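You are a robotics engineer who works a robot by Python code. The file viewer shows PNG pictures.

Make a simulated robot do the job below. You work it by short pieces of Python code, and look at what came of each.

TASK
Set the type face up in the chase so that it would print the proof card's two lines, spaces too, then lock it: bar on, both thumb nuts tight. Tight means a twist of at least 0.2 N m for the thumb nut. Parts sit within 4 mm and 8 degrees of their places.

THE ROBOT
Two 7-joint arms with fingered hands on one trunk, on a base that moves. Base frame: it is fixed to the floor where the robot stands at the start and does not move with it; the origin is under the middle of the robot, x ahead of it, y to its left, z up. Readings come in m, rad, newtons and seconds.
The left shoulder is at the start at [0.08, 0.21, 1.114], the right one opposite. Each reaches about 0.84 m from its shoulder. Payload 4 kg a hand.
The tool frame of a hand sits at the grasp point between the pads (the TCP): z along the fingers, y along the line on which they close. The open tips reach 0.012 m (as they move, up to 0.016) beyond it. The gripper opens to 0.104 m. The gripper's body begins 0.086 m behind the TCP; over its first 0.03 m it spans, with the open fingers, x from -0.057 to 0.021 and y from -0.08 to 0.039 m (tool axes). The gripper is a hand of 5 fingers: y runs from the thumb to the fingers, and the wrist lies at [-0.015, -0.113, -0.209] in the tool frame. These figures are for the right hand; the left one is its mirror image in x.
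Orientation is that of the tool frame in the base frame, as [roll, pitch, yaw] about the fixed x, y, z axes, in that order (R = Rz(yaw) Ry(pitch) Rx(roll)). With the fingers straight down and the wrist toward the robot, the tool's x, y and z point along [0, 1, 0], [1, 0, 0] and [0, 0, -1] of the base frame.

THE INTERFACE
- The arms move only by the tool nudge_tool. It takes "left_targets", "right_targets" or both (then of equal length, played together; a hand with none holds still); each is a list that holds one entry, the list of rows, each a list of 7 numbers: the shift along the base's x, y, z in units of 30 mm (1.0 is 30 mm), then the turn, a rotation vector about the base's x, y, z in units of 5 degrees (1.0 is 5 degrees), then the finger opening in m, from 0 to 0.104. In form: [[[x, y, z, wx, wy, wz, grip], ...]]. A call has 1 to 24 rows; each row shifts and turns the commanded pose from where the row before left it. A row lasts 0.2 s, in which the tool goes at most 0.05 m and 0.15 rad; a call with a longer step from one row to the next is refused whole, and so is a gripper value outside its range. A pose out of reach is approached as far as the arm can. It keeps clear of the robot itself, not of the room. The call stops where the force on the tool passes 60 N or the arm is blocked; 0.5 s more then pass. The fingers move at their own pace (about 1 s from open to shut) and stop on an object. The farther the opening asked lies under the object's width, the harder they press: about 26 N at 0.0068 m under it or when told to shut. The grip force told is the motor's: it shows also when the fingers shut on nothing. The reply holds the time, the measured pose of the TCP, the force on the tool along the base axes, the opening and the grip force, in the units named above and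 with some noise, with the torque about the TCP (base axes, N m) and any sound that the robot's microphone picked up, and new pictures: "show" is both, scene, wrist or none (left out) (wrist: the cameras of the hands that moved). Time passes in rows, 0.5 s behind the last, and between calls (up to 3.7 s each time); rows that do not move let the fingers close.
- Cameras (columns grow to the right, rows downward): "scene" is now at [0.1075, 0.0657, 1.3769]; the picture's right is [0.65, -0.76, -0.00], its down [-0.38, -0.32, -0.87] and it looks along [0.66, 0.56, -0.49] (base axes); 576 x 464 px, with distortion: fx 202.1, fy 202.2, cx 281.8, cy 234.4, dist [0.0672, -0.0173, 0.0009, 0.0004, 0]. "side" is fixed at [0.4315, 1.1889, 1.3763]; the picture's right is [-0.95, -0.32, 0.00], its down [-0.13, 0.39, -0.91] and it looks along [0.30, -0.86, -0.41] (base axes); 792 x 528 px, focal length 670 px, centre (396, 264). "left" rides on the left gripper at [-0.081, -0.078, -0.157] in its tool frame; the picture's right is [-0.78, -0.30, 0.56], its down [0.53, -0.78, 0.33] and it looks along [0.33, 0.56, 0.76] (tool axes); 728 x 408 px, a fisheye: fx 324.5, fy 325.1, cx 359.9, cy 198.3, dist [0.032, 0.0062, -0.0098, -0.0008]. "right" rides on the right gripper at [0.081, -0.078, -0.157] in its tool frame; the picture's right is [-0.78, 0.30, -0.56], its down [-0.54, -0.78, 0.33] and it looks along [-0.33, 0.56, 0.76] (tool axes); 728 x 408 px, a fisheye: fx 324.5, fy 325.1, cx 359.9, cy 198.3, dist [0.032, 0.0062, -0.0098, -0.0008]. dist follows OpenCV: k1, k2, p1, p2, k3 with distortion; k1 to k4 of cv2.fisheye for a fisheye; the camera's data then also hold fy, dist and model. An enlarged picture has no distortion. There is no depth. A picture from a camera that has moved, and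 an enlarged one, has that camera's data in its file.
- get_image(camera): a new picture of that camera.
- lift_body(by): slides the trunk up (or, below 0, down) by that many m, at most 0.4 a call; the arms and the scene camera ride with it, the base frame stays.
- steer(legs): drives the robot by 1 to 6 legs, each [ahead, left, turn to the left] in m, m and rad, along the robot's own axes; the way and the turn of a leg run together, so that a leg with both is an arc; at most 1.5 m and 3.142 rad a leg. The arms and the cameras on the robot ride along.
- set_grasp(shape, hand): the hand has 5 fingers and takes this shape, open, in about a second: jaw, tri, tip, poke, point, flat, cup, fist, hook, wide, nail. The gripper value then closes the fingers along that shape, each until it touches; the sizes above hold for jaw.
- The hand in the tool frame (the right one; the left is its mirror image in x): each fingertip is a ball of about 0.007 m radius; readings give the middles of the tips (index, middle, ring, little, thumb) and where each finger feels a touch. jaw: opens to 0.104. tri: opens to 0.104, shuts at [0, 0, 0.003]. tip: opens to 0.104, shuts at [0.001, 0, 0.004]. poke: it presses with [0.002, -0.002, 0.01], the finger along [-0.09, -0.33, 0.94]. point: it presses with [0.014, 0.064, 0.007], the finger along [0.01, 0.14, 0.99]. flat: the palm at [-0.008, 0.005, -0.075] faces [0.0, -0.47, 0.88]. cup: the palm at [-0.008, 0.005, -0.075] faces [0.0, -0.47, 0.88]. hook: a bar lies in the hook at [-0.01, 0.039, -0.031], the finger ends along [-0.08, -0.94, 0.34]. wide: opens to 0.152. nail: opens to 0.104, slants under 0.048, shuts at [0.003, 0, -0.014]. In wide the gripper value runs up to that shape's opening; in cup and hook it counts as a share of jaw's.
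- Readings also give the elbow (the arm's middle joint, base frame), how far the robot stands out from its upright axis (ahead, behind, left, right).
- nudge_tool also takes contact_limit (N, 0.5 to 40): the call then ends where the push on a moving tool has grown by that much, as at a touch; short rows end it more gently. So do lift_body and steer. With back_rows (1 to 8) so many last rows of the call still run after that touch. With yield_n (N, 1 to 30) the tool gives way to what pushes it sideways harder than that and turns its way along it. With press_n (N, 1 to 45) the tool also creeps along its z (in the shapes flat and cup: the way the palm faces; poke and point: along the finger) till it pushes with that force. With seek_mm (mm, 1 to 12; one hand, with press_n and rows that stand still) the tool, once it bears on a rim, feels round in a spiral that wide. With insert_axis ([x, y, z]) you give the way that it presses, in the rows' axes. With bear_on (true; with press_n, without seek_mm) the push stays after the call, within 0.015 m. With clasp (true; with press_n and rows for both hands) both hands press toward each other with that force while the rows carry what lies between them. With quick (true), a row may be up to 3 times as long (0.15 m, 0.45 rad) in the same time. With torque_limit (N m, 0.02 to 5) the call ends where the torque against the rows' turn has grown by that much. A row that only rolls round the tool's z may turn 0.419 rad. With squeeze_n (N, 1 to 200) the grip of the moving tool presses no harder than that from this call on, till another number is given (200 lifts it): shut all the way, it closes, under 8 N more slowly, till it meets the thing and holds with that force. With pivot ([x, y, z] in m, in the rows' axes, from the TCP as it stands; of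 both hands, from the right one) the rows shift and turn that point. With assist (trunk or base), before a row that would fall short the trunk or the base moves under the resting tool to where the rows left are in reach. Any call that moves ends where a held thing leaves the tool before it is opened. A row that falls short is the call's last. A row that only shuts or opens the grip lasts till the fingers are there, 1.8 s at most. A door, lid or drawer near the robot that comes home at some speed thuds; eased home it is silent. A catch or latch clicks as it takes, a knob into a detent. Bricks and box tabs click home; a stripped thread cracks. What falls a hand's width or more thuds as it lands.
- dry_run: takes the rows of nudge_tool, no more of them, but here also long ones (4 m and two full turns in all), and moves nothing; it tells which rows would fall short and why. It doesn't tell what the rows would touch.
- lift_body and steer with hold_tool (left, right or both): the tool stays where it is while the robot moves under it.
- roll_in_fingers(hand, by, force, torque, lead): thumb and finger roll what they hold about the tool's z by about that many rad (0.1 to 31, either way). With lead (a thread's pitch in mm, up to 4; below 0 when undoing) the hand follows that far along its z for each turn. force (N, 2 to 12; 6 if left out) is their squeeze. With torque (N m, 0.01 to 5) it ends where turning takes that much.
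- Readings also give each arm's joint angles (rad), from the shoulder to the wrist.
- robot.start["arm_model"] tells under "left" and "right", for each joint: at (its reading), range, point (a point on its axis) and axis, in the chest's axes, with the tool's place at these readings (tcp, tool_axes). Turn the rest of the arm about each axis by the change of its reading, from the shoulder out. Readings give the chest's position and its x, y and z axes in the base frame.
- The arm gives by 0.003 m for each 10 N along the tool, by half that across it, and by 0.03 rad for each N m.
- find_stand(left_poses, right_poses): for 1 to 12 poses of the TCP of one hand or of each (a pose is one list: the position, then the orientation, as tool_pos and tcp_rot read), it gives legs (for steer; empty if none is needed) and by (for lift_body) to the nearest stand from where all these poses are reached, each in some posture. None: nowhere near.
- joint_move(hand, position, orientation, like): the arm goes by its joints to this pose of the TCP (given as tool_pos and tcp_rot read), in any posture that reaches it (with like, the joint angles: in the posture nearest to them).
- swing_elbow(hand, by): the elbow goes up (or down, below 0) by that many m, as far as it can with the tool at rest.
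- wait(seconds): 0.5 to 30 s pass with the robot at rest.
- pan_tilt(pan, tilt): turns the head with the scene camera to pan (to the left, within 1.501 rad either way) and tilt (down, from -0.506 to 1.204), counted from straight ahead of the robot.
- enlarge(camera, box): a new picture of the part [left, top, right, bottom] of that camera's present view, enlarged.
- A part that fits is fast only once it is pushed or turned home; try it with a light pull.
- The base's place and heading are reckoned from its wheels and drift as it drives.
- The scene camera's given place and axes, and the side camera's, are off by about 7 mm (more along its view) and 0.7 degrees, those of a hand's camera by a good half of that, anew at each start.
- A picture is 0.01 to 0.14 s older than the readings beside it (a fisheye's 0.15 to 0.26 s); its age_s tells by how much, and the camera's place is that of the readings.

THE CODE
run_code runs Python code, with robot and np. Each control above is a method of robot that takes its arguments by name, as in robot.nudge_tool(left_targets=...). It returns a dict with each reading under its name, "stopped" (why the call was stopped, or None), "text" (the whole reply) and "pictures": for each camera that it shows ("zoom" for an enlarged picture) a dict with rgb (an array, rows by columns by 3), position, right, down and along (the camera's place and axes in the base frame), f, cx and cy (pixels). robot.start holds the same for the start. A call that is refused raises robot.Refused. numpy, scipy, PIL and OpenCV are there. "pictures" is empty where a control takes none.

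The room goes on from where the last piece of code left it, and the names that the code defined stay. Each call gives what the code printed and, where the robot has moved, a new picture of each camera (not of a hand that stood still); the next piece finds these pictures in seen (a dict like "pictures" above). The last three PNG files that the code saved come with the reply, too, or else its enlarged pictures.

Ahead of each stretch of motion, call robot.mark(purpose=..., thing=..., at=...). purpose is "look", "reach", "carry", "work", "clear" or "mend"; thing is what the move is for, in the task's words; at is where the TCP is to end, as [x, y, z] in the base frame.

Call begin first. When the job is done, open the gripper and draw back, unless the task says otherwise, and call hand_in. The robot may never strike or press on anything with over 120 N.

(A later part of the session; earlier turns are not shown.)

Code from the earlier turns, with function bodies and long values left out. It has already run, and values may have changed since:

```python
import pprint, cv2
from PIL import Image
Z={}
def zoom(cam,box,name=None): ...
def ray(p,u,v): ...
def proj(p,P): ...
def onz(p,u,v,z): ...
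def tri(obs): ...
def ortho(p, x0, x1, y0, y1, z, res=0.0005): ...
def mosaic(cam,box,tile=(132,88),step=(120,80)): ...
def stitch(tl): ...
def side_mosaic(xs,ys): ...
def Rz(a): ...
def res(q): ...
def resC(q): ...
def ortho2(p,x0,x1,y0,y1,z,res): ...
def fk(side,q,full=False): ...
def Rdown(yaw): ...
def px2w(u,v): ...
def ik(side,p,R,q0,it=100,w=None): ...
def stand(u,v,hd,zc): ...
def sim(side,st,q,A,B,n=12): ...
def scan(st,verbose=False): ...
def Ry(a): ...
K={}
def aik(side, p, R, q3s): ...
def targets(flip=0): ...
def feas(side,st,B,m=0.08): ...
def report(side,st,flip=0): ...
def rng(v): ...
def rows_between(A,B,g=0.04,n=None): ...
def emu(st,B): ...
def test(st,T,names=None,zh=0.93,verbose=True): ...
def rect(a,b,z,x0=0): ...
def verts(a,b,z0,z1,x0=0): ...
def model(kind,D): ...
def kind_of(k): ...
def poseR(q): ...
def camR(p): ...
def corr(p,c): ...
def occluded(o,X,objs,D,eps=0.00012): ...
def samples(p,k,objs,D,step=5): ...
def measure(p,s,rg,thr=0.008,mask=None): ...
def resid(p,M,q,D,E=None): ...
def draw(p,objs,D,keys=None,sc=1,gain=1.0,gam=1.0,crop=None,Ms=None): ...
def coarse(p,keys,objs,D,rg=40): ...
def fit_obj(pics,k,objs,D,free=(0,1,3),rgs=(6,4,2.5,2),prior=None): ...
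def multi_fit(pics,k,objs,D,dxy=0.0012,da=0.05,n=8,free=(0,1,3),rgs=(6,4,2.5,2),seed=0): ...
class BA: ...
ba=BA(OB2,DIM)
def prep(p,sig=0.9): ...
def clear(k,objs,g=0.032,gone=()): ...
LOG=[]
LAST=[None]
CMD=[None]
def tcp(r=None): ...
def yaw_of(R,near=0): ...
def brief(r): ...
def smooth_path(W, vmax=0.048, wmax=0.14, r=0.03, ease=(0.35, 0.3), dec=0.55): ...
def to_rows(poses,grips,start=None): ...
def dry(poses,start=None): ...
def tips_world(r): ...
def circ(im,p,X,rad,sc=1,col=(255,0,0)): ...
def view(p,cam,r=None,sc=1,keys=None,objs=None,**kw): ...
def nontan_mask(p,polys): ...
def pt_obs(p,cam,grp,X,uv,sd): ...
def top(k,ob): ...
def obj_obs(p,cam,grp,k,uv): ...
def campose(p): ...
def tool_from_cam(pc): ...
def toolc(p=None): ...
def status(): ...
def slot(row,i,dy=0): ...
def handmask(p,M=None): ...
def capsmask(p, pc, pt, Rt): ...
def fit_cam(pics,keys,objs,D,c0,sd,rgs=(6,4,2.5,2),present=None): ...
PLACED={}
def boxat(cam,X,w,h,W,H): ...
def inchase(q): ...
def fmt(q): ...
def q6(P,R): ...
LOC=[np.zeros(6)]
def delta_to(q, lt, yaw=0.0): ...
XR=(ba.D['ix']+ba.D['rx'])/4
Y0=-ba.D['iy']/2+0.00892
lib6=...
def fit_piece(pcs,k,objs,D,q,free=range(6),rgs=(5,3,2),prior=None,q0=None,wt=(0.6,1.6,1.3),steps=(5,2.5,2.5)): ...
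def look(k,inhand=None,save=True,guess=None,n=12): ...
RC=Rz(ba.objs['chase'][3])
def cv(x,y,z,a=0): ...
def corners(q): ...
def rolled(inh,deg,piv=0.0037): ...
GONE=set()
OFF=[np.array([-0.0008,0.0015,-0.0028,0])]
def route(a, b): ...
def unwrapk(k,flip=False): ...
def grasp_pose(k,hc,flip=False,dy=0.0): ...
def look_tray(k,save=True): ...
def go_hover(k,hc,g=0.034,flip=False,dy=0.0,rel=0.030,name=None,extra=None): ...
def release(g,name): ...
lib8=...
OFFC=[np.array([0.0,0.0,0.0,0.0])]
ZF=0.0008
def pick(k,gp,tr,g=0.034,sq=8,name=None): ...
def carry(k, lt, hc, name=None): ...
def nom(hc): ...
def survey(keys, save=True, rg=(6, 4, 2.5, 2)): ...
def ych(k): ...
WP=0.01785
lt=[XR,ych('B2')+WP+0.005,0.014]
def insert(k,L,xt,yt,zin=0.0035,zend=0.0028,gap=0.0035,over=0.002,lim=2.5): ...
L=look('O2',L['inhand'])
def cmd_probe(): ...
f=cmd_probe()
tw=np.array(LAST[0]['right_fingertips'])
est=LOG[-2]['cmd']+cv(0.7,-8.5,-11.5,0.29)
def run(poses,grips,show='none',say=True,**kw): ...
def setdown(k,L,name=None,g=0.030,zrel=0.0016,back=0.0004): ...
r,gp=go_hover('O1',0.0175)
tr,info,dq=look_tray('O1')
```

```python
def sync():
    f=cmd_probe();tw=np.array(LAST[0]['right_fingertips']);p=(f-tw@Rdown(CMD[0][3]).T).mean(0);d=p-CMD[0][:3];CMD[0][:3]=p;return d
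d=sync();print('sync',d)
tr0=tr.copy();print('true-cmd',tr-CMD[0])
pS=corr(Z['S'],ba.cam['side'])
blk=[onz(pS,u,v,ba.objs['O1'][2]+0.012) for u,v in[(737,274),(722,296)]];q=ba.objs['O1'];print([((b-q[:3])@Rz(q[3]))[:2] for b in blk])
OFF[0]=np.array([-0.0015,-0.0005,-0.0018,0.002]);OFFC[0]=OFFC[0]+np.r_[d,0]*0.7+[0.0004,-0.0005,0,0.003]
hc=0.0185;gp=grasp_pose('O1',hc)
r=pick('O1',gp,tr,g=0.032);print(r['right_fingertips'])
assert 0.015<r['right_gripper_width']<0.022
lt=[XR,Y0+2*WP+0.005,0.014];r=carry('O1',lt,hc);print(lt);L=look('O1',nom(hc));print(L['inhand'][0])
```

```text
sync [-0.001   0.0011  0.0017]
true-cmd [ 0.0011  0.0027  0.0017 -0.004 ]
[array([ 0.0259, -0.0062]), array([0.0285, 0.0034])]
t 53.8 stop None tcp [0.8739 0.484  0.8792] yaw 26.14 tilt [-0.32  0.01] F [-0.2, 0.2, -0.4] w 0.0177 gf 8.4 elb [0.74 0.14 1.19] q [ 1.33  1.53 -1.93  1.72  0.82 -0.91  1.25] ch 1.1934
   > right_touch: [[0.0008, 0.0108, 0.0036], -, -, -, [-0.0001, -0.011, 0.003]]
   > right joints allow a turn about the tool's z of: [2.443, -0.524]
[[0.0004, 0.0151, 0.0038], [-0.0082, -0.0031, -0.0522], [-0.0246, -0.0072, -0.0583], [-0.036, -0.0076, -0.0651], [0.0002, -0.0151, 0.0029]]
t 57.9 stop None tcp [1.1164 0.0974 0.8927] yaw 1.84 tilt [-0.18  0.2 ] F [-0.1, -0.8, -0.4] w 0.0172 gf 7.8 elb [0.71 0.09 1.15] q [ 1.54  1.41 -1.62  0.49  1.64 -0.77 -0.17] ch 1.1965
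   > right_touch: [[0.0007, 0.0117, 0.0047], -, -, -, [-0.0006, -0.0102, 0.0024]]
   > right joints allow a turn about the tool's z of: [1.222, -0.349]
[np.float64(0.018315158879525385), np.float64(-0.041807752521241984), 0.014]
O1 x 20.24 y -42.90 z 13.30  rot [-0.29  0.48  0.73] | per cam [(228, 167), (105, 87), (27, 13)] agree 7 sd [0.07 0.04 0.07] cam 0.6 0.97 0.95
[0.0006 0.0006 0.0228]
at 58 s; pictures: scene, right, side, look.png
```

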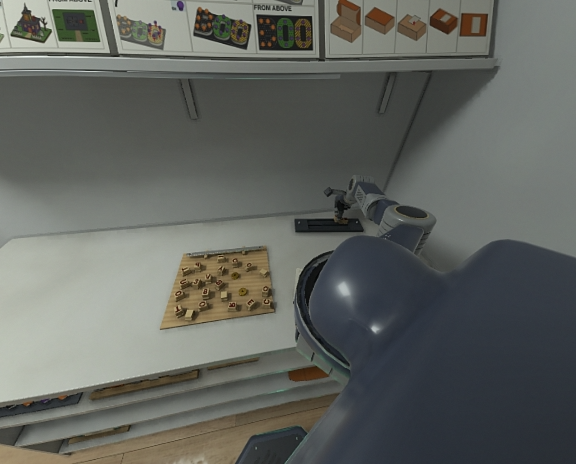

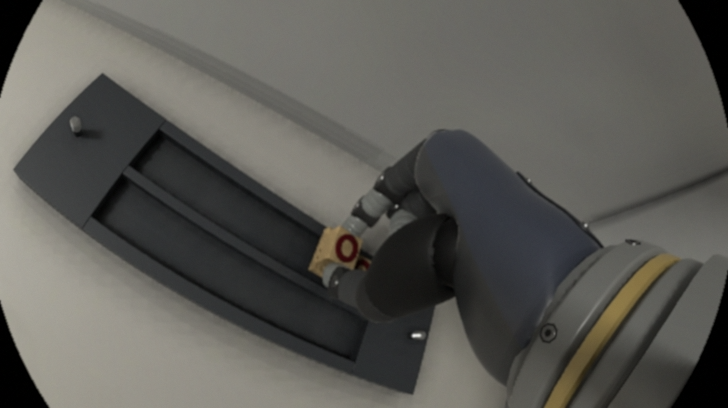

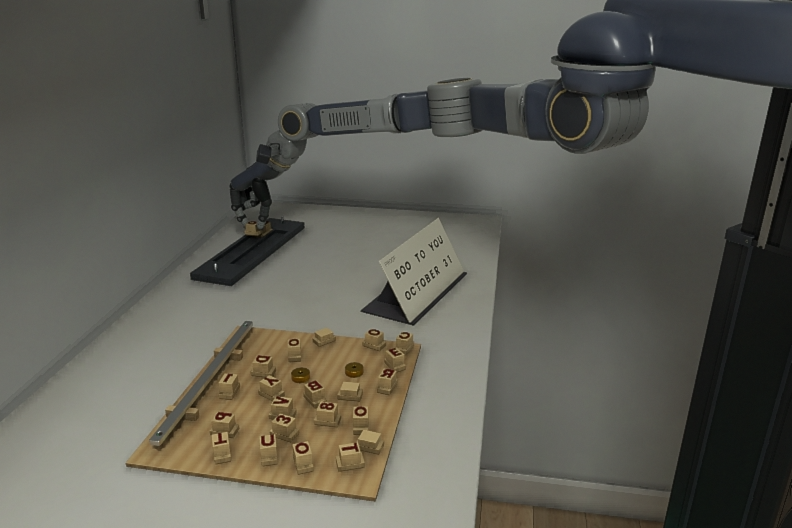

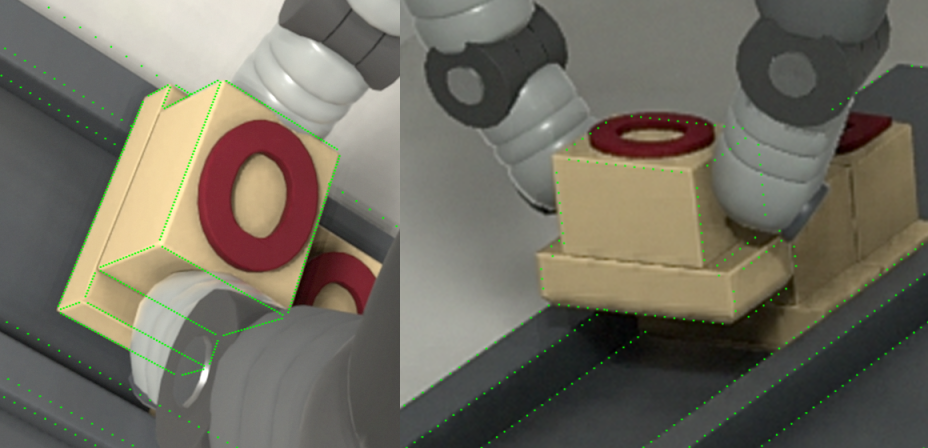

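```python
def reg_hand(wl,wr,cl,o2,D):
    best=None;rs=np.random.RandomState(2)
    for t in range(10):
        c=ba.cam['hand']+(LOC[0] if t==0 else LOC[0]*0.5)
        if t==1:
            d,sc=coarse(corr(wl,c),['chase'],o2,D,rg=16);c[:2]-=d/wl['f']*0.19
        elif t>1: c[:3]+=rs.randn(3)*0.0012
        c,i=fit_cam([wl,wr],['chase'],o2,D,c,[0.002]*3+[0.003]*3,rgs=(12,7,4,3))
        if best is None or i['inl']*i['n']>best[1]['inl']*best[1]['n']: best=(c,i)
        if i['inl']>0.92: break
    return fit_cam([wl,wr,cl],['chase'],o2,D,best[0],[0.002]*3+[0.003]*3,rgs=(4,2.5,2))
src=lib6[lib6.index('def look'):].replace("c,i1=fit_cam([wl,wr,cl],['chase'],o2,D,ba.cam['hand']+LOC[0],[0.0007]*3+[0.002]*3,rgs=(8,4,2.5))","c,i1=reg_hand(wl,wr,cl,o2,D)").replace("agree=agree)","agree=agree,inl=i1['inl'])")
exec(src)
L=look('O1',nom(hc));print(L['inhand'][0],LOC[0])
```

```text
O1 x 21.37 y -42.67 z 13.39  rot [-0.42  0.17  1.13] | per cam [(241, 190), (104, 97), (24, 22)] agree 2 sd [0.08 0.04 0.07] cam 0.96 0.97 0.95
[0.0007 0.0002 0.0227] [ 0.0017 -0.0008  0.0009 -0.0023 -0.0003  0.0026]
at 58 s; pictures: look.png
```

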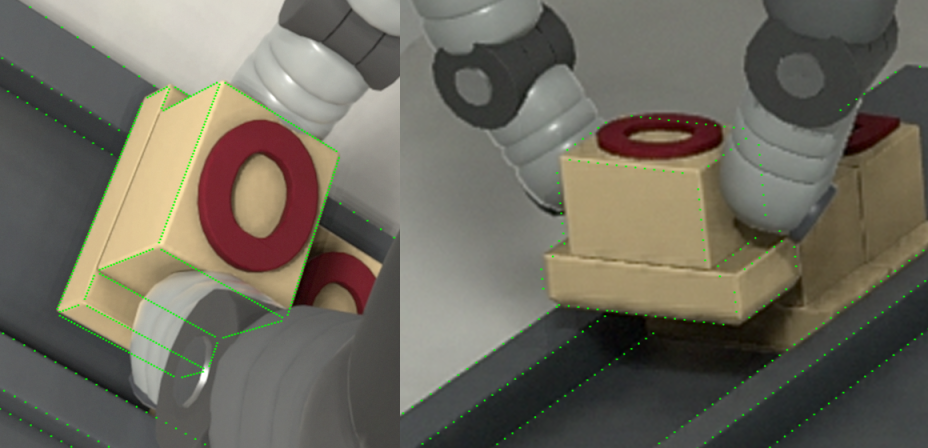

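```python
def align(k,L,xt,yt,z=0.0092,gap=0.0035):
    l,R=inchase(L['q']);d=delta_to(L['q'],[xt,min(max(l[1],yt+gap-0.001),yt+gap+0.002),z]);c0=CMD[0].copy()
    r=run([c0+d*[0.6,0.6,0.5,0.6],c0+d],0.0,contact_limit=3);return look(k,L['inhand'])
L=align('O1',L,XR,Y0+2*WP)
l,_=inchase(L['q'])
if abs(l[0]-XR)<0.001 and L['inl']>0.88:
    r=insert('O1',L,XR,Y0+2*WP,over=0.0015);L=look('O1',L['inhand'])
```

```text
t 58.6 stop None tcp [1.1148 0.0992 0.8894] yaw 1.10 tilt [-0.24  0.32] F [-0.3, -0.2, -1.1] w 0.0172 gf 7.6 elb [0.7  0.09 1.15] q [ 1.55  1.41 -1.63  0.52  1.62 -0.76 -0.13] ch 1.1965
   > right_touch: [[0.001, 0.0124, 0.0041], -, -, -, [0.0005, -0.0097, 0.0029]]
   > right joints allow a turn about the tool's z of: [1.222, -0.349]
O1 x 19.71 y -42.56 z 9.52  rot [1.28 0.22 0.75] | per cam [(243, 200), (85, 57), (19, 19)] agree 8 sd [0.07 0.05 0.08] cam 0.96 0.98 0.93
at 59 s; pictures: scene, right, side, look.png
```

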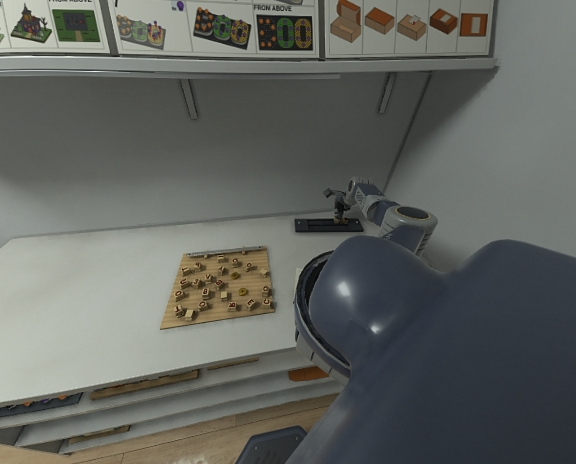

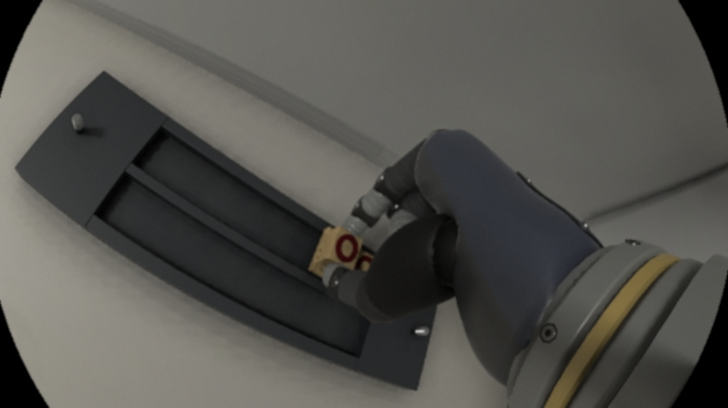

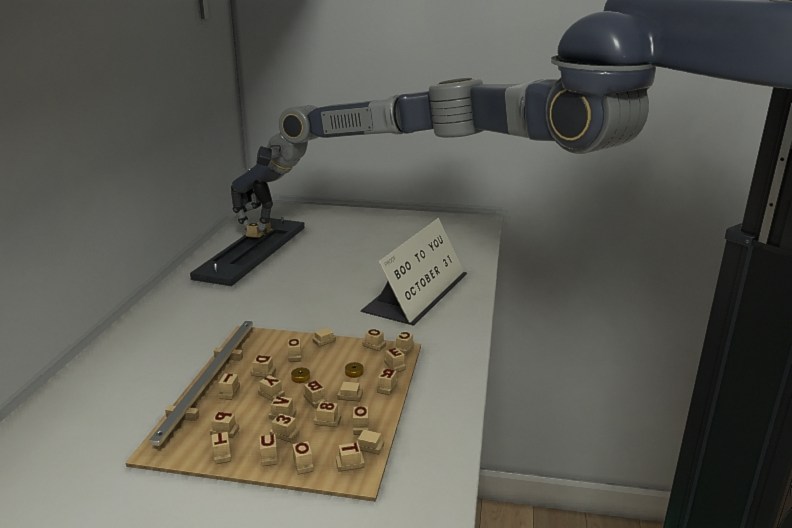

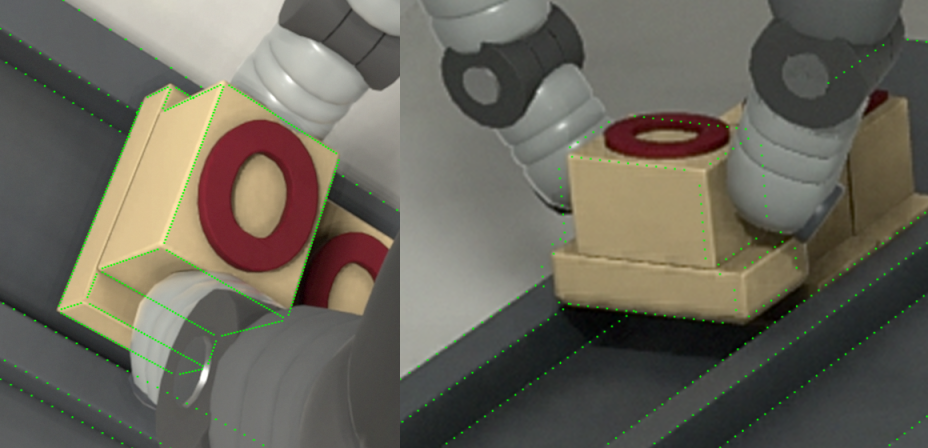

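```python
r=insert('O1',L,XR,Y0+2*WP,over=0.0015)
if r['stopped']: print(sync())
L=look('O1',L['inhand'])
```

```text
t 60.0 stop stopped in row 4 (right hand): the force on the tool changed by as much as was asked; the commanded pose now lies on the row's line, as far along as the tool got tcp [1.1108 0.0976 0.8864] yaw 0.07 tilt [-0.17 -0.09] F [0.2, -0.2, 2.1] w 0.0172 gf 8.1 elb [0.7  0.08 1.15] q [ 1.57  1.4  -1.65  0.55  1.6  -0.74 -0.08] ch 1.1965
   > right_touch: [[0.0006, 0.0118, 0.0041], -, -, -, [-0.0001, -0.01, 0.0036]]
   > right joints allow a turn about the tool's z of: [1.222, -0.349]
   > stopped in row 4 (right hand): the force on the tool changed by as much as was asked; the commanded pose now lies on the row's line, as far along as the tool got
[-0.      0.0009  0.0001]
O1 x 14.83 y -40.69 z 8.15  rot [-1.23  1.92  0.06] | per cam [(224, 200), (98, 79), (20, 14)] agree 1 sd [0.09 0.04 0.08] cam 0.92 0.97 0.92
at 60 s; pictures: scene, right, side, look.png
```

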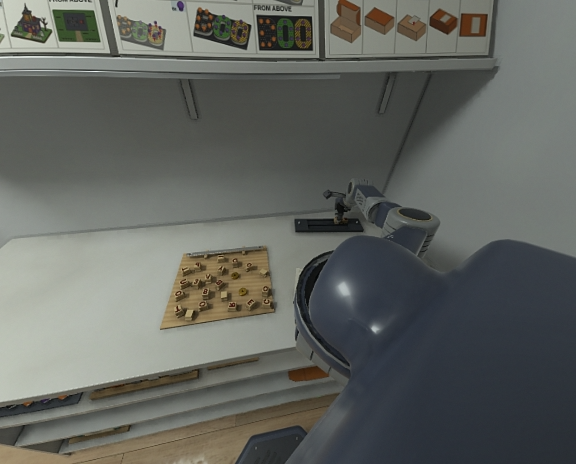

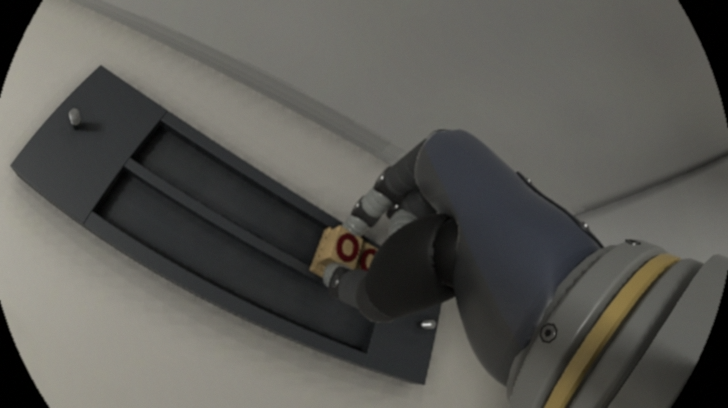

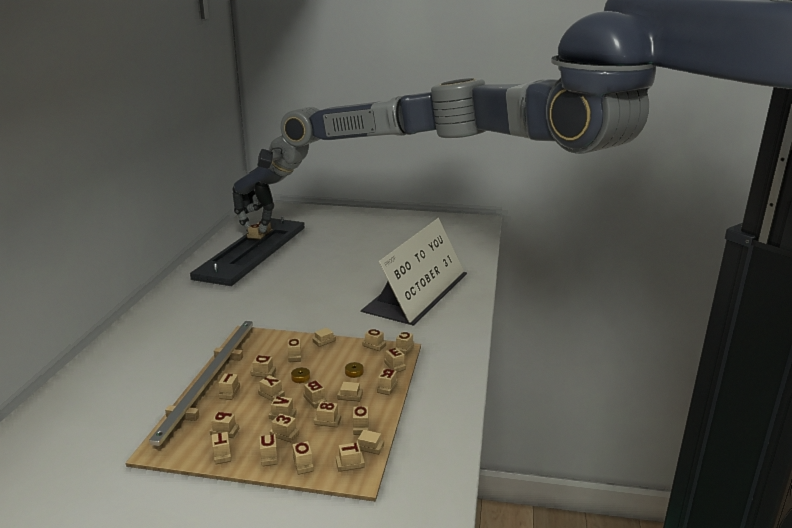

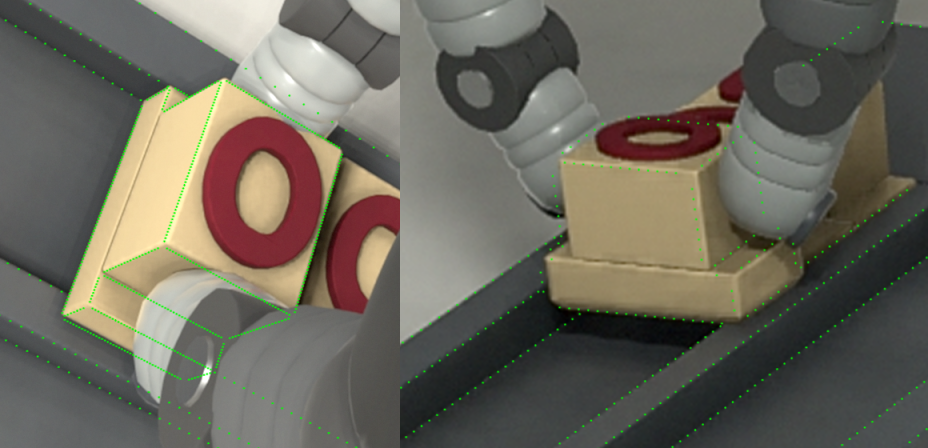

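```python
for l in LOG[-4:]: print(l['cmd'],l['r']['right_tool_pos'],l['r']['right_joint angles'])
c0=CMD[0].copy()
robot.mark(purpose='carry',thing='type O into the chase',at=[float(x) for x in (c0+cv(4,-5,-5))[:3]])
ps=[c0+cv(x,0,z) for x,z in[(1.2,0),(2.4,-0.2),(3.4,-0.5),(4.2,-1.0),(4.6,-2.0)]]
r=run(ps,0.0,contact_limit=4)
if r['stopped']: print(sync())
L=look('O1',L['inhand'])
```

```text
[0.8727 0.4832 0.8781 0.4573] [0.8739, 0.484, 0.8792] [1.33, 1.534, -1.932, 1.723, 0.82, -0.909, 1.25]
[1.1158 0.098  0.8938 0.035 ] [1.1164, 0.0974, 0.8927] [1.543, 1.414, -1.62, 0.492, 1.639, -0.771, -0.169]
[1.1127 0.0979 0.8896 0.0153] [1.1148, 0.0992, 0.8894] [1.553, 1.41, -1.634, 0.515, 1.62, -0.763, -0.127]
[1.1114 0.0966 0.8836 0.0022] [1.1108, 0.0976, 0.8864] [1.571, 1.405, -1.646, 0.546, 1.595, -0.744, -0.084]
t 61.1 stop None tcp [1.1146 0.0967 0.8844] yaw 0.07 tilt [-0.17 -0.09] F [-0.9, 0.3, 2.2] w 0.0184 gf 7.8 elb [0.7  0.08 1.15] q [ 1.55  1.4  -1.63  0.5   1.61 -0.74 -0.12] ch 1.1976
   > right_touch: [[0.0001, 0.0102, 0.0031], -, -, -, [-0.0006, -0.0103, 0.0025]]
   > right joints allow a turn about the tool's z of: [1.047, -0.349]
O1 x 15.56 y -42.03 z 6.78  rot [-1.07  6.72 -1.72] | per cam [(230, 186), (94, 76), (20, 15)] agree 8 sd [0.08 0.05 0.08] cam 0.96 0.96 0.9
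at 61 s; pictures: scene, right, side, look.png
```

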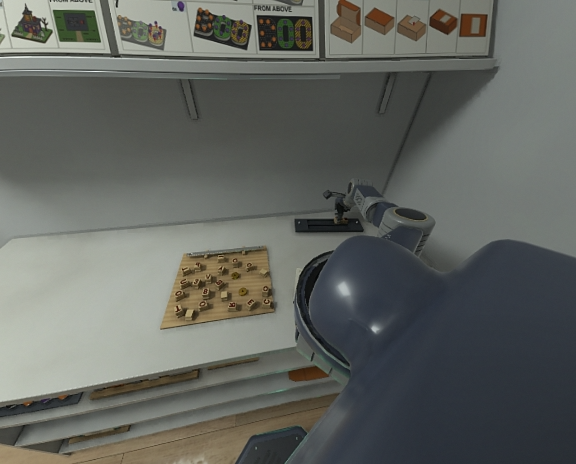

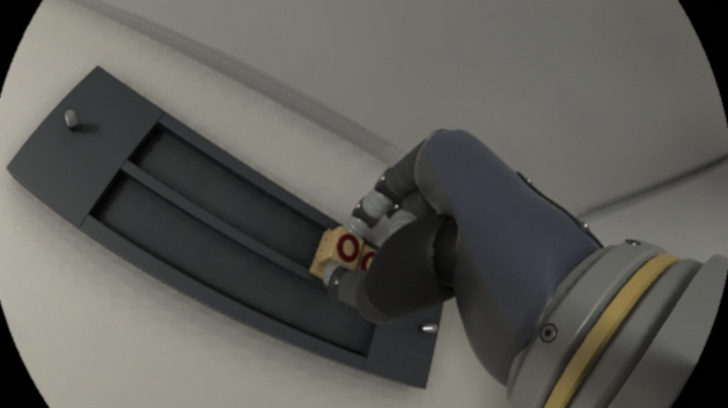

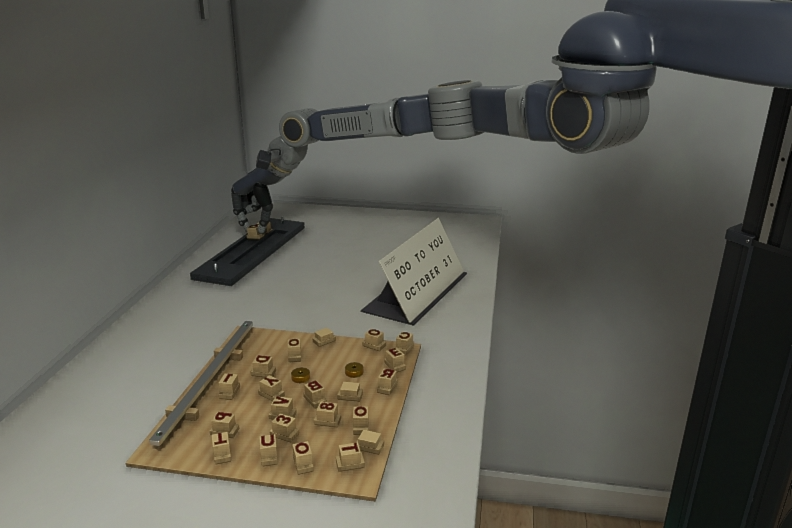

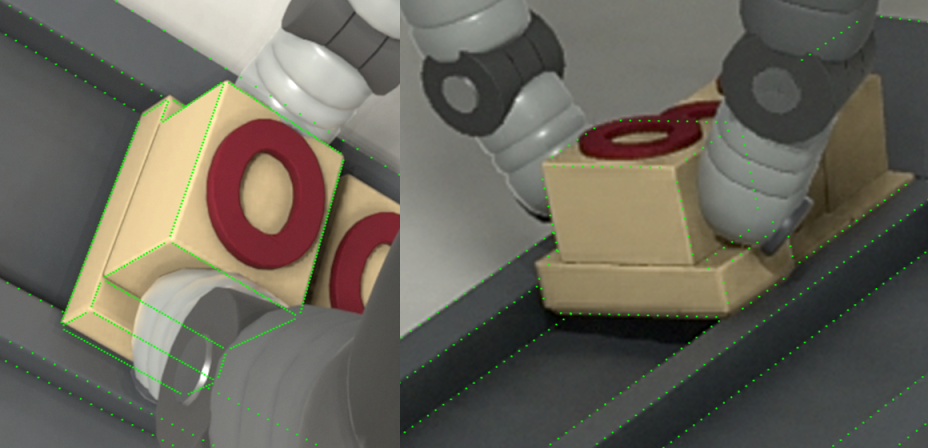

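```python
c0=CMD[0].copy()
robot.mark(purpose='mend',thing='type O caught on the rib',at=[float(x) for x in (c0+cv(0,0,6))[:3]])
r=run([c0+cv(0,0,3,0.8),c0+cv(0,0,6,1.6)],0.0)
def settle(t=0.5,say=True):
    w=robot.wait(seconds=t);LAST[0]=w
    if say: print('   settled',w['t'],w['right_tool_pos'],'read-cmd',np.round((np.array(w['right_tool_pos'])-CMD[0][:3])*1000,1),'F',w['right_mean force'])
    return w
for i in range(2):
    L=look('O1',nom(hc),n=8);settle()
L=look('O1',nom(hc),n=8)
```

```text
t 61.8 stop None tcp [1.1175 0.0976 0.8879] yaw 1.56 tilt [-0.12  0.32] F [-1.1, -0.4, -0.6] w 0.0183 gf 7.6 elb [0.7  0.09 1.15] q [ 1.54  1.4  -1.61  0.48  1.62 -0.76 -0.17] ch 1.1984
   > right_touch: [[-0.0006, 0.0106, 0.0028], -, -, -, [0.0012, -0.0117, 0.0034]]
   > right joints allow a turn about the tool's z of: [1.047, -0.175]
O1 x 17.57 y -43.37 z 7.13  rot [-0.57  2.71 -0.89] | per cam [(250, 219), (67, 55), (24, 13)] agree 0 sd [0.08 0.05 0.1 ] cam 0.94 0.97 0.92
   settled 62.3 [1.1175, 0.0974, 0.8883] read-cmd [ 1.6 -0.3  0.6] F [0.33, 0.29, 0.03]
O1 x 18.70 y -42.93 z 9.22  rot [-0.64  3.43 -1.07] | per cam [(246, 188), (97, 83), (20, 12)] agree 5 sd [0.07 0.04 0.07] cam 0.95 0.96 0.93
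   settled 62.8 [1.1175, 0.0975, 0.8884] read-cmd [ 1.6 -0.2  0.7] F [-0.13, -0.19, -0.38]
O1 x 18.79 y -42.96 z 9.29  rot [-0.68  3.41 -1.05] | per cam [(251, 191), (99, 90), (20, 13)] agree 5 sd [0.07 0.04 0.07] cam 0.95 0.97 0.93
at 63 s; pictures: scene, right, side, look.png
```

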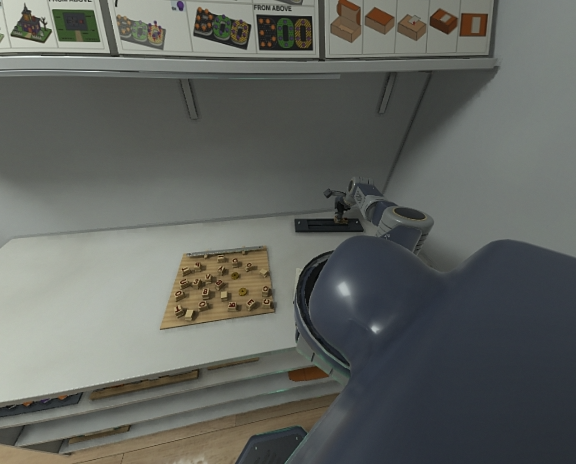

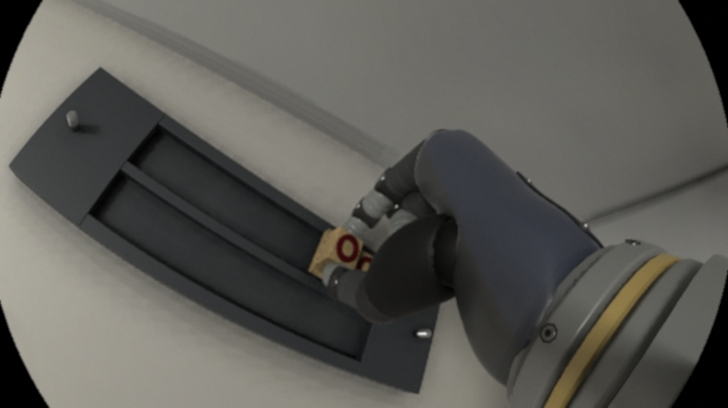

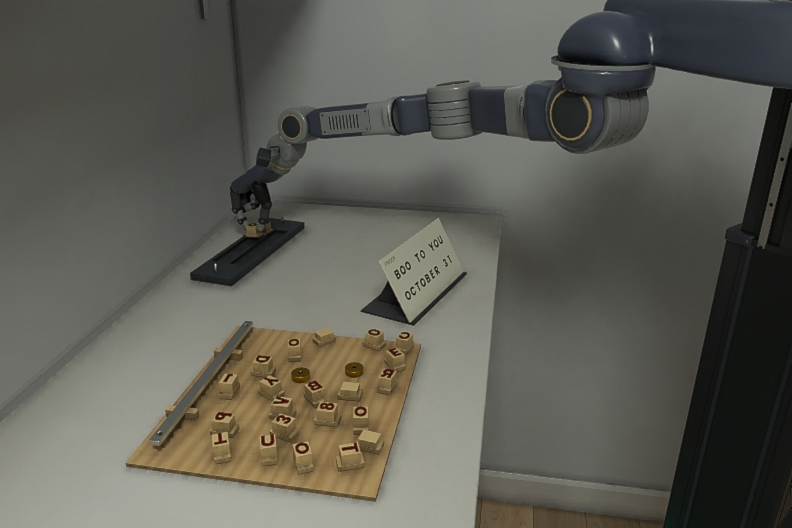

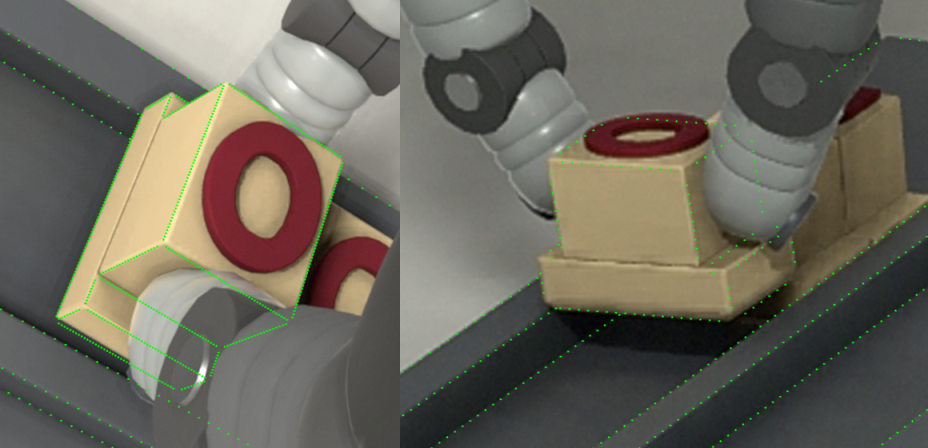

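```python
robot.mark(purpose='carry',thing='type O into the chase',at=[float(x) for x in (CMD[0]+cv(0,-4,-6))[:3]])
L['q'][3]=ba.objs['chase'][3]
r=insert('O1',L,XR-0.0001,Y0+2*WP,over=0.0015)
if r['stopped']: print(sync())
settle();L=look('O1',L['inhand'],n=8)
```

```text
t 64.2 stop stopped in row 4 (right hand): the force on the tool changed by as much as was asked; the commanded pose now lies on the row's line, as far along as the tool got tcp [1.1147 0.0969 0.882 ] yaw 1.56 tilt [-0.24  0.31] F [0.6, 0.1, 0.3] w 0.0168 gf 8.0 elb [0.71 0.09 1.14] q [ 1.54  1.39 -1.61  0.48  1.62 -0.76 -0.17] ch 1.1984
   > right_touch: [[0.0003, 0.0112, 0.0025], -, -, -, [0.0009, -0.0116, 0.0031]]
   > right joints allow a turn about the tool's z of: [1.047, -0.175]
   > stopped in row 4 (right hand): the force on the tool changed by as much as was asked; the commanded pose now lies on the row's line, as far along as the tool got
[-0.0004  0.0003 -0.0002]
   settled 64.7 [1.1149, 0.0972, 0.8815] read-cmd [-0.1  0.1 -0.1] F [0.45, 0.51, 0.37]
O1 x 18.43 y -43.24 z 3.72  rot [-1.45  0.66  0.58] | per cam [(229, 210), (85, 68), (15, 14)] agree 5 sd [0.08 0.04 0.08] cam 0.93 0.97 0.9
at 65 s; pictures: scene, right, side, look.png
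```

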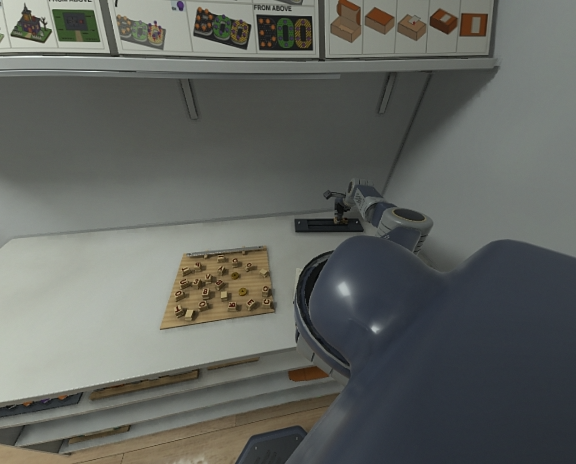

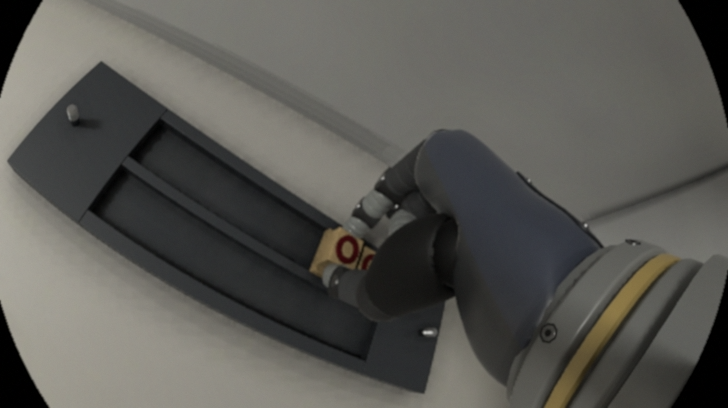

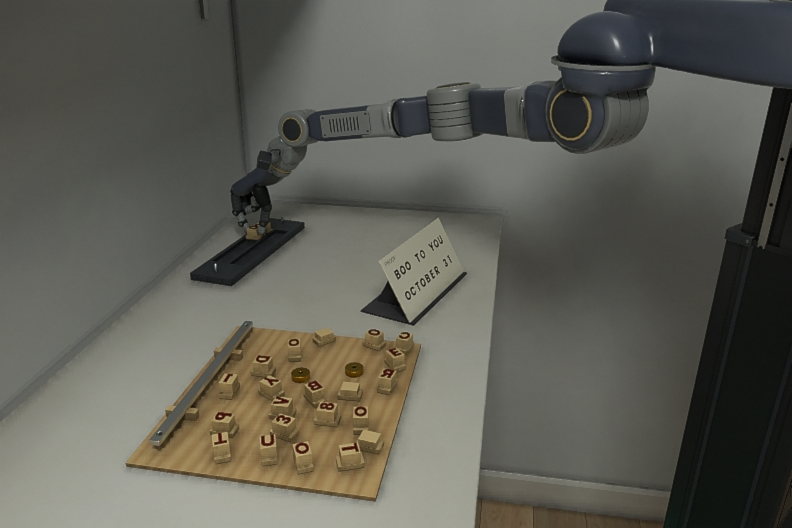

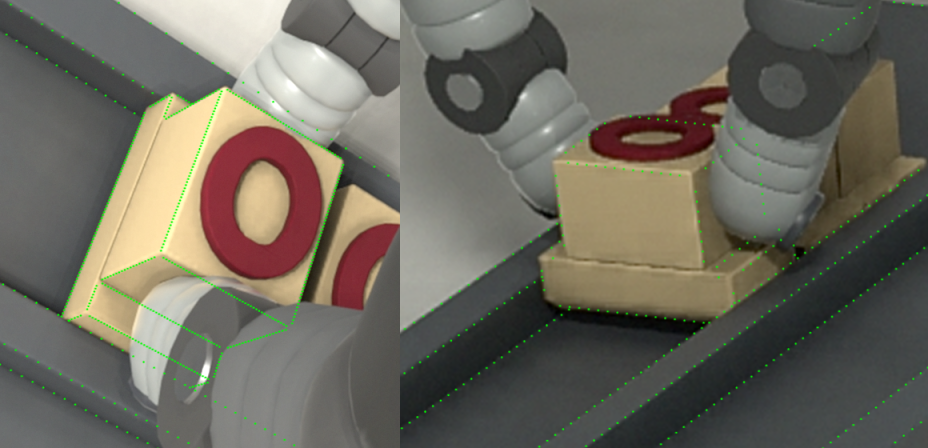

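```python
def home(k,L,yt,name=None,g=0.030,zrel=0.0018,over=0.0012,zs=0.003):
    l,R=inchase(L['q']);dy=min(0,(yt-over-l[1])*1000);c0=CMD[0].copy();dz=min(0,(zrel-l[2])*1000);dz1=min(0,(zs-l[2])*1000)
    ps=[]
    if dy<-0.5:
        m=max(1,int(np.ceil(-dy/2.5)));ps=[c0+cv(0,dy*t,dz1*min(1,2*t)) for t in np.linspace(0,1,m+1)[1:]]
    c=c0+cv(0,dy+0.4,dz);ps+=[c,c]
    robot.mark(purpose='carry',thing=(name or 'type '+k[0])+' into the chase',at=[float(x) for x in c[:3]])
    r=run(ps,[0.0]*(len(ps)-1)+[g]);c_=ba.objs['chase'];PLACED[k]=np.r_[c_[:3]+RC@[np.sign(l[0])*XR,yt,ba.D['h1']+ZF],c_[3]];return r
r=home('O1',L,Y0+2*WP)
hc=0.0144
r,gp=go_hover('S1',hc,name='space');settle();tr,info,dq=look_tray('S1');print(gp,tr);survey(['O2','O1']);
```

```text
t 66.8 stop None tcp [1.1159 0.0925 0.8805] yaw 1.56 tilt [-0.23  0.2 ] F [0.1, -0.5, 0.4] w 0.0305 gf 0.0 elb [0.71 0.09 1.14] q [ 1.54  1.39 -1.6   0.46  1.62 -0.76 -0.19] ch 1.1985
   > right joints allow a turn about the tool's z of: [1.047, -0.349]
t 72.3 stop None tcp [0.8095 0.4101 0.8955] yaw 57.25 tilt [-0.22  0.14] F [0.0, -0.3, -0.2] w 0.0336 gf 0.0 elb [0.55 0.2  0.91] q [ 1.47  0.39 -0.78  1.93  0.66 -1.63 -0.45] ch 1.1971
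   > right joints allow a turn about the tool's z of: [1.571, -3.142]
   settled 72.8 [0.8096, 0.4101, 0.8955] read-cmd [ 0.6 -0.2 -0.1] F [-0.15, -0.26, 0.08]
tray look {'n': 689, 'inl': 0.66, 'med': 0.61} piece moved [-0.03  0.09] 0.6 131 185 true-cmd [-0.52  0.97  1.17] -0.21
[0.8105 0.4108 0.8757 0.9987] [0.8085 0.4113 0.8968 0.997 ]
  placed O2 x 18.28 y -64.15 z 0.63  rot [-0.47 -0.49 -0.48] [(62, 54), (33, 28)]
  placed O1 x 18.26 y -46.65 z 0.54  rot [-1.65 -0.94  0.06] [(125, 106), (47, 47)]
at 73 s; pictures: scene, right, side, tray.png, survey.png
```

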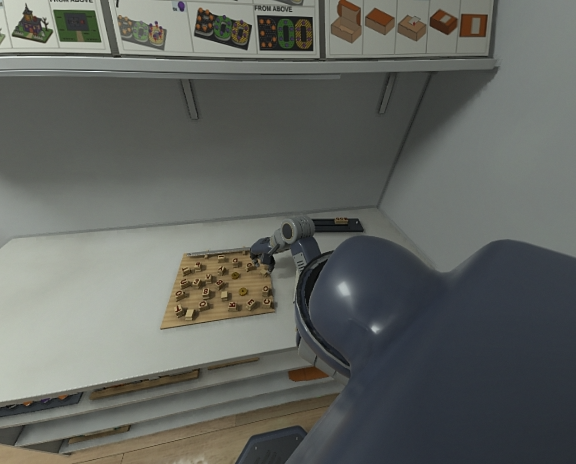

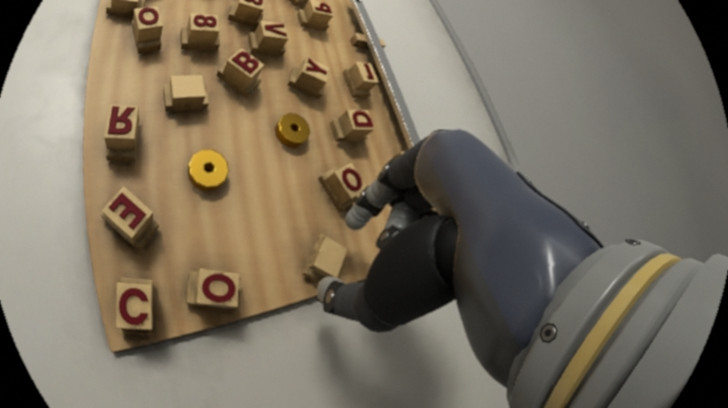

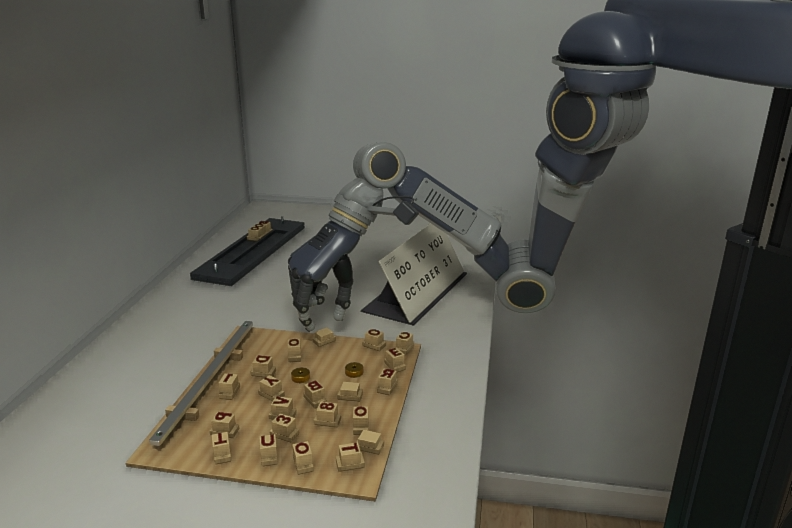

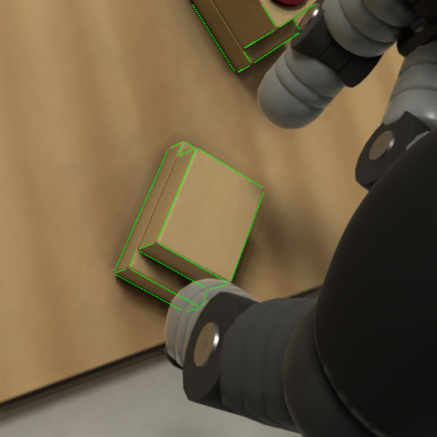

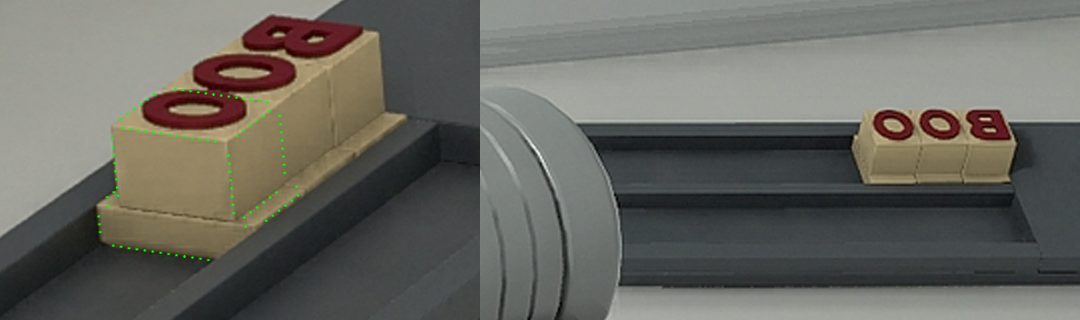

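```python
a=zoom('side',[350,210,480,330]);
ga=cv2.cvtColor(a['rgb'],cv2.COLOR_RGB2GRAY).astype(np.float32);gb=cv2.cvtColor(Z['s_card']['rgb'],cv2.COLOR_RGB2GRAY).astype(np.float32)
print('card shift px',cv2.phaseCorrelate(ga[250:520,300:560],gb[250:520,300:560]))
pc=corr(Z['s_card'],ba.cam['side']);ph=corr(Z['h_card'],ba.cam['head0'])
CARD=np.array([tri([(pc,*a_),(ph,*b_)])[0] for a_,b_ in [((239,225),(162,76)),((499,34),(516,246)),((626,275),(417,430)),((391,503),(85,228))]]);print(CARD)
s_=np.linspace(0,1,15)[:,None,None];t_=np.linspace(0,1,8)[None,:,None]
CP=((CARD[0]*(1-s_)+CARD[1]*s_)*(1-t_)+(CARD[3]*(1-s_)+CARD[2]*s_)*t_).reshape(-1,3)
def segd(a,b,P):
    d=b-a;t=np.clip((P-a)@d/(d@d),0,1);return np.linalg.norm(P-a-t[:,None]*d,axis=1).min()
def worst(X,zc):
    c=np.array([0.252,0.3217,zc]);Rc=Rz(0.959);S_=c+Rc@K['right']['S'];W=X[:3]+Rdown(X[3])@[-0.015,-0.113,-0.209]
    d=W-S_;D=np.linalg.norm(d);d/=D;h=np.sqrt(max(0.3007**2-D*D/4,0));e1=np.array([0,0,-1.])+d*d[2];e1/=np.linalg.norm(e1);e2=np.cross(d,e1);m=9
    for a in np.linspace(-1.2,1.2,13):
        E=(S_+W)/2+h*(np.cos(a)*e1+np.sin(a)*e2);m=min(m,segd(S_,E,CP)-0.048,segd(E,W,CP)-0.048)
    return m,D
for zc in(1.197,1.24,1.26):
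    print(zc,[(i,row,np.round(worst(slot(row,i)+[0,0,0.021,0],zc),3).tolist()) for row,i in[(1,3),(1,9),(-1,0),(-1,5),(-1,9)]])
    for zv in(0.975,1.0):
        a_=grasp_pose('S1',0.015)+[0,0,0.06,0];b_=slot(-1,7)+[0,0,0.09,0];v=route(a_,b_);v[2]=zv
        print('   ',zv,np.round([worst(X,zc)[0] for X in smooth_path([a_,v,b_],r=0.1)],3))
```

```text
card shift px ((0.003025909961166917, -0.015305424774027188), 0.9597339905371227)
[[0.7644 0.2999 0.9504]
 [0.7331 0.0824 0.9511]
 [0.6725 0.091  0.8548]
 [0.7033 0.3093 0.8547]]
1.197 [(3, 1, [0.052, 0.569]), (9, 1, [0.028, 0.544]), (0, -1, [0.04, 0.556]), (5, -1, [0.016, 0.524]), (9, -1, [0.01, 0.508])]
    0.975 [0.065 0.061 0.052 0.042 0.034 0.028 0.024 0.025 0.028 0.031]
    1.0 [0.065 0.061 0.052 0.042 0.035 0.029 0.025 0.026 0.028 0.031]
1.24 [(3, 1, [0.087, 0.579]), (9, 1, [0.059, 0.554]), (0, -1, [0.071, 0.566]), (5, -1, [0.046, 0.534]), (9, -1, [0.038, 0.519])]
    0.975 [0.091 0.086 0.078 0.07  0.061 0.055 0.051 0.053 0.056 0.059]
    1.0 [0.091 0.087 0.08  0.071 0.063 0.057 0.053 0.054 0.057 0.059]
1.26 [(3, 1, [0.106, 0.584]), (9, 1, [0.074, 0.559]), (0, -1, [0.087, 0.572]), (5, -1, [0.06, 0.54]), (9, -1, [0.051, 0.525])]
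    0.975 [0.101 0.097 0.09  0.082 0.074 0.068 0.064 0.066 0.07  0.073]
    1.0 [0.102 0.099 0.092 0.085 0.077 0.07  0.067 0.067 0.07  0.073]
at 73 s; pictures: 318_zoom.png
```

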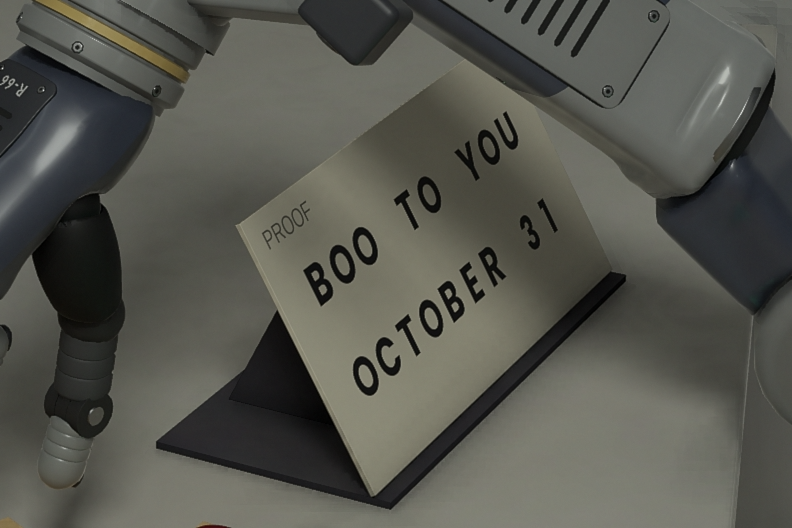

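```python
r=pick('S1',gp,tr,name='space');print(r['right_fingertips'])
assert 0.015<r['right_gripper_width']<0.022
robot.mark(purpose='carry',thing='space into the chase',at=[float(x) for x in slot(1,3)[:3]+[0,0,0.018]])
r=robot.lift_body(by=0.032);LAST[0]=r;brief(r);CMD[0][2]+=0.032;print(sync())
def carry(k,lt,hc,name=None,up0=0.06):
    c=ba.objs['chase'];P=c[:3]+Rz(c[3])@(np.array(lt)+[0,0,ba.D['h1']+hc+0.0036])
    hov=np.r_[P,c[3]]+OFFC[0];c0=CMD[0].copy();up=c0+[0,0,up0,0]
    W=[c0,up,route(up,hov),hov+[0,0,0.055,0],hov];big=abs(hov[3]-c0[3])>2.0
    ps=smooth_path(W,r=[0.03,0.1,0.03],wmax=0.2 if big else 0.14,ease=(0.25,0.22));t=dry(ps)
    if not t.startswith('every'): raise RuntimeError(t)
    robot.mark(purpose='carry',thing=(name or 'type '+k[0])+' into the chase',at=[float(x) for x in P-[0,0,lt[2]]])
    r=run(ps,0.0,**({'quick':True} if big else {}));assert not r['stopped'];return settle()
print(OFFC);OFFC[0][0]-=0.0012
lt=[XR,Y0+3*WP+0.005,0.0125];r=carry('S1',lt,hc,'space',up0=0.025);print(lt);L=look('S1',nom(hc));print(L['inhand'][0])
```

```text
t 75.5 stop None tcp [0.811  0.4076 0.8749] yaw 57.25 tilt [-0.4   0.19] F [-0.9, 0.3, -0.1] w 0.0198 gf 8.0 elb [0.54 0.21 0.91] q [ 1.48  0.34 -0.78  1.9   0.64 -1.58 -0.51] ch 1.1971
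   > right_touch: [[0.0, 0.0131, 0.0041], -, -, -, [-0.0001, -0.0088, 0.0023]]
   > right joints allow a turn about the tool's z of: [1.571, -3.142]
[[0.0001, 0.0178, 0.004], [-0.0096, -0.0042, -0.0531], [-0.0237, -0.0073, -0.0609], [-0.0351, -0.0073, -0.0672], [-0.0004, -0.0152, 0.0027]]
t 76.5 stop None tcp [0.813  0.4101 0.9067] yaw 57.25 tilt [-0.4   0.19] F [-1.1, -0.5, 0.3] w 0.0193 gf 8.6 elb [0.54 0.21 0.94] q [ 1.48  0.34 -0.78  1.9   0.63 -1.58 -0.52] ch 1.229
   > right_touch: [[0.0004, 0.0127, 0.0044], -, -, -, [0.0005, -0.0099, 0.0025]]
[ 0.0006 -0.0009 -0.0005]
[array([ 0.0004, -0.0012, -0.0018,  0.005 ])]
t 80.3 stop None tcp [1.114  0.1157 0.8866] yaw 2.02 tilt [-0.12  0.26] F [0.2, 0.3, 0.1] w 0.0193 gf 7.9 elb [0.7  0.15 1.08] q [ 1.37  1.12 -0.42  0.48  0.56 -0.94 -0.32] ch 1.2313
   > right_touch: [[0.0005, 0.0139, 0.0038], -, -, -, [-0.0003, -0.0093, 0.0034]]
   > right joints allow a turn about the tool's z of: [1.047, -0.349]
   settled 80.8 [1.1141, 0.1156, 0.8869] read-cmd [ 0.1 -0.2 -1.3] F [0.18, -0.19, -0.13]
[np.float64(0.018315158879525385), np.float64(-0.023957752521241982), 0.0125]
S1 x 20.14 y -27.45 z 10.83  rot [-7.98  1.42  0.95] | per cam [(160, 123), (74, 61), (12, 9)] agree 1 sd [0.1  0.05 0.07] cam 0.96 0.93 0.91
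[-0.0016  0.0017  0.0185]
at 81 s; pictures: scene, right, left, side, look.png
```

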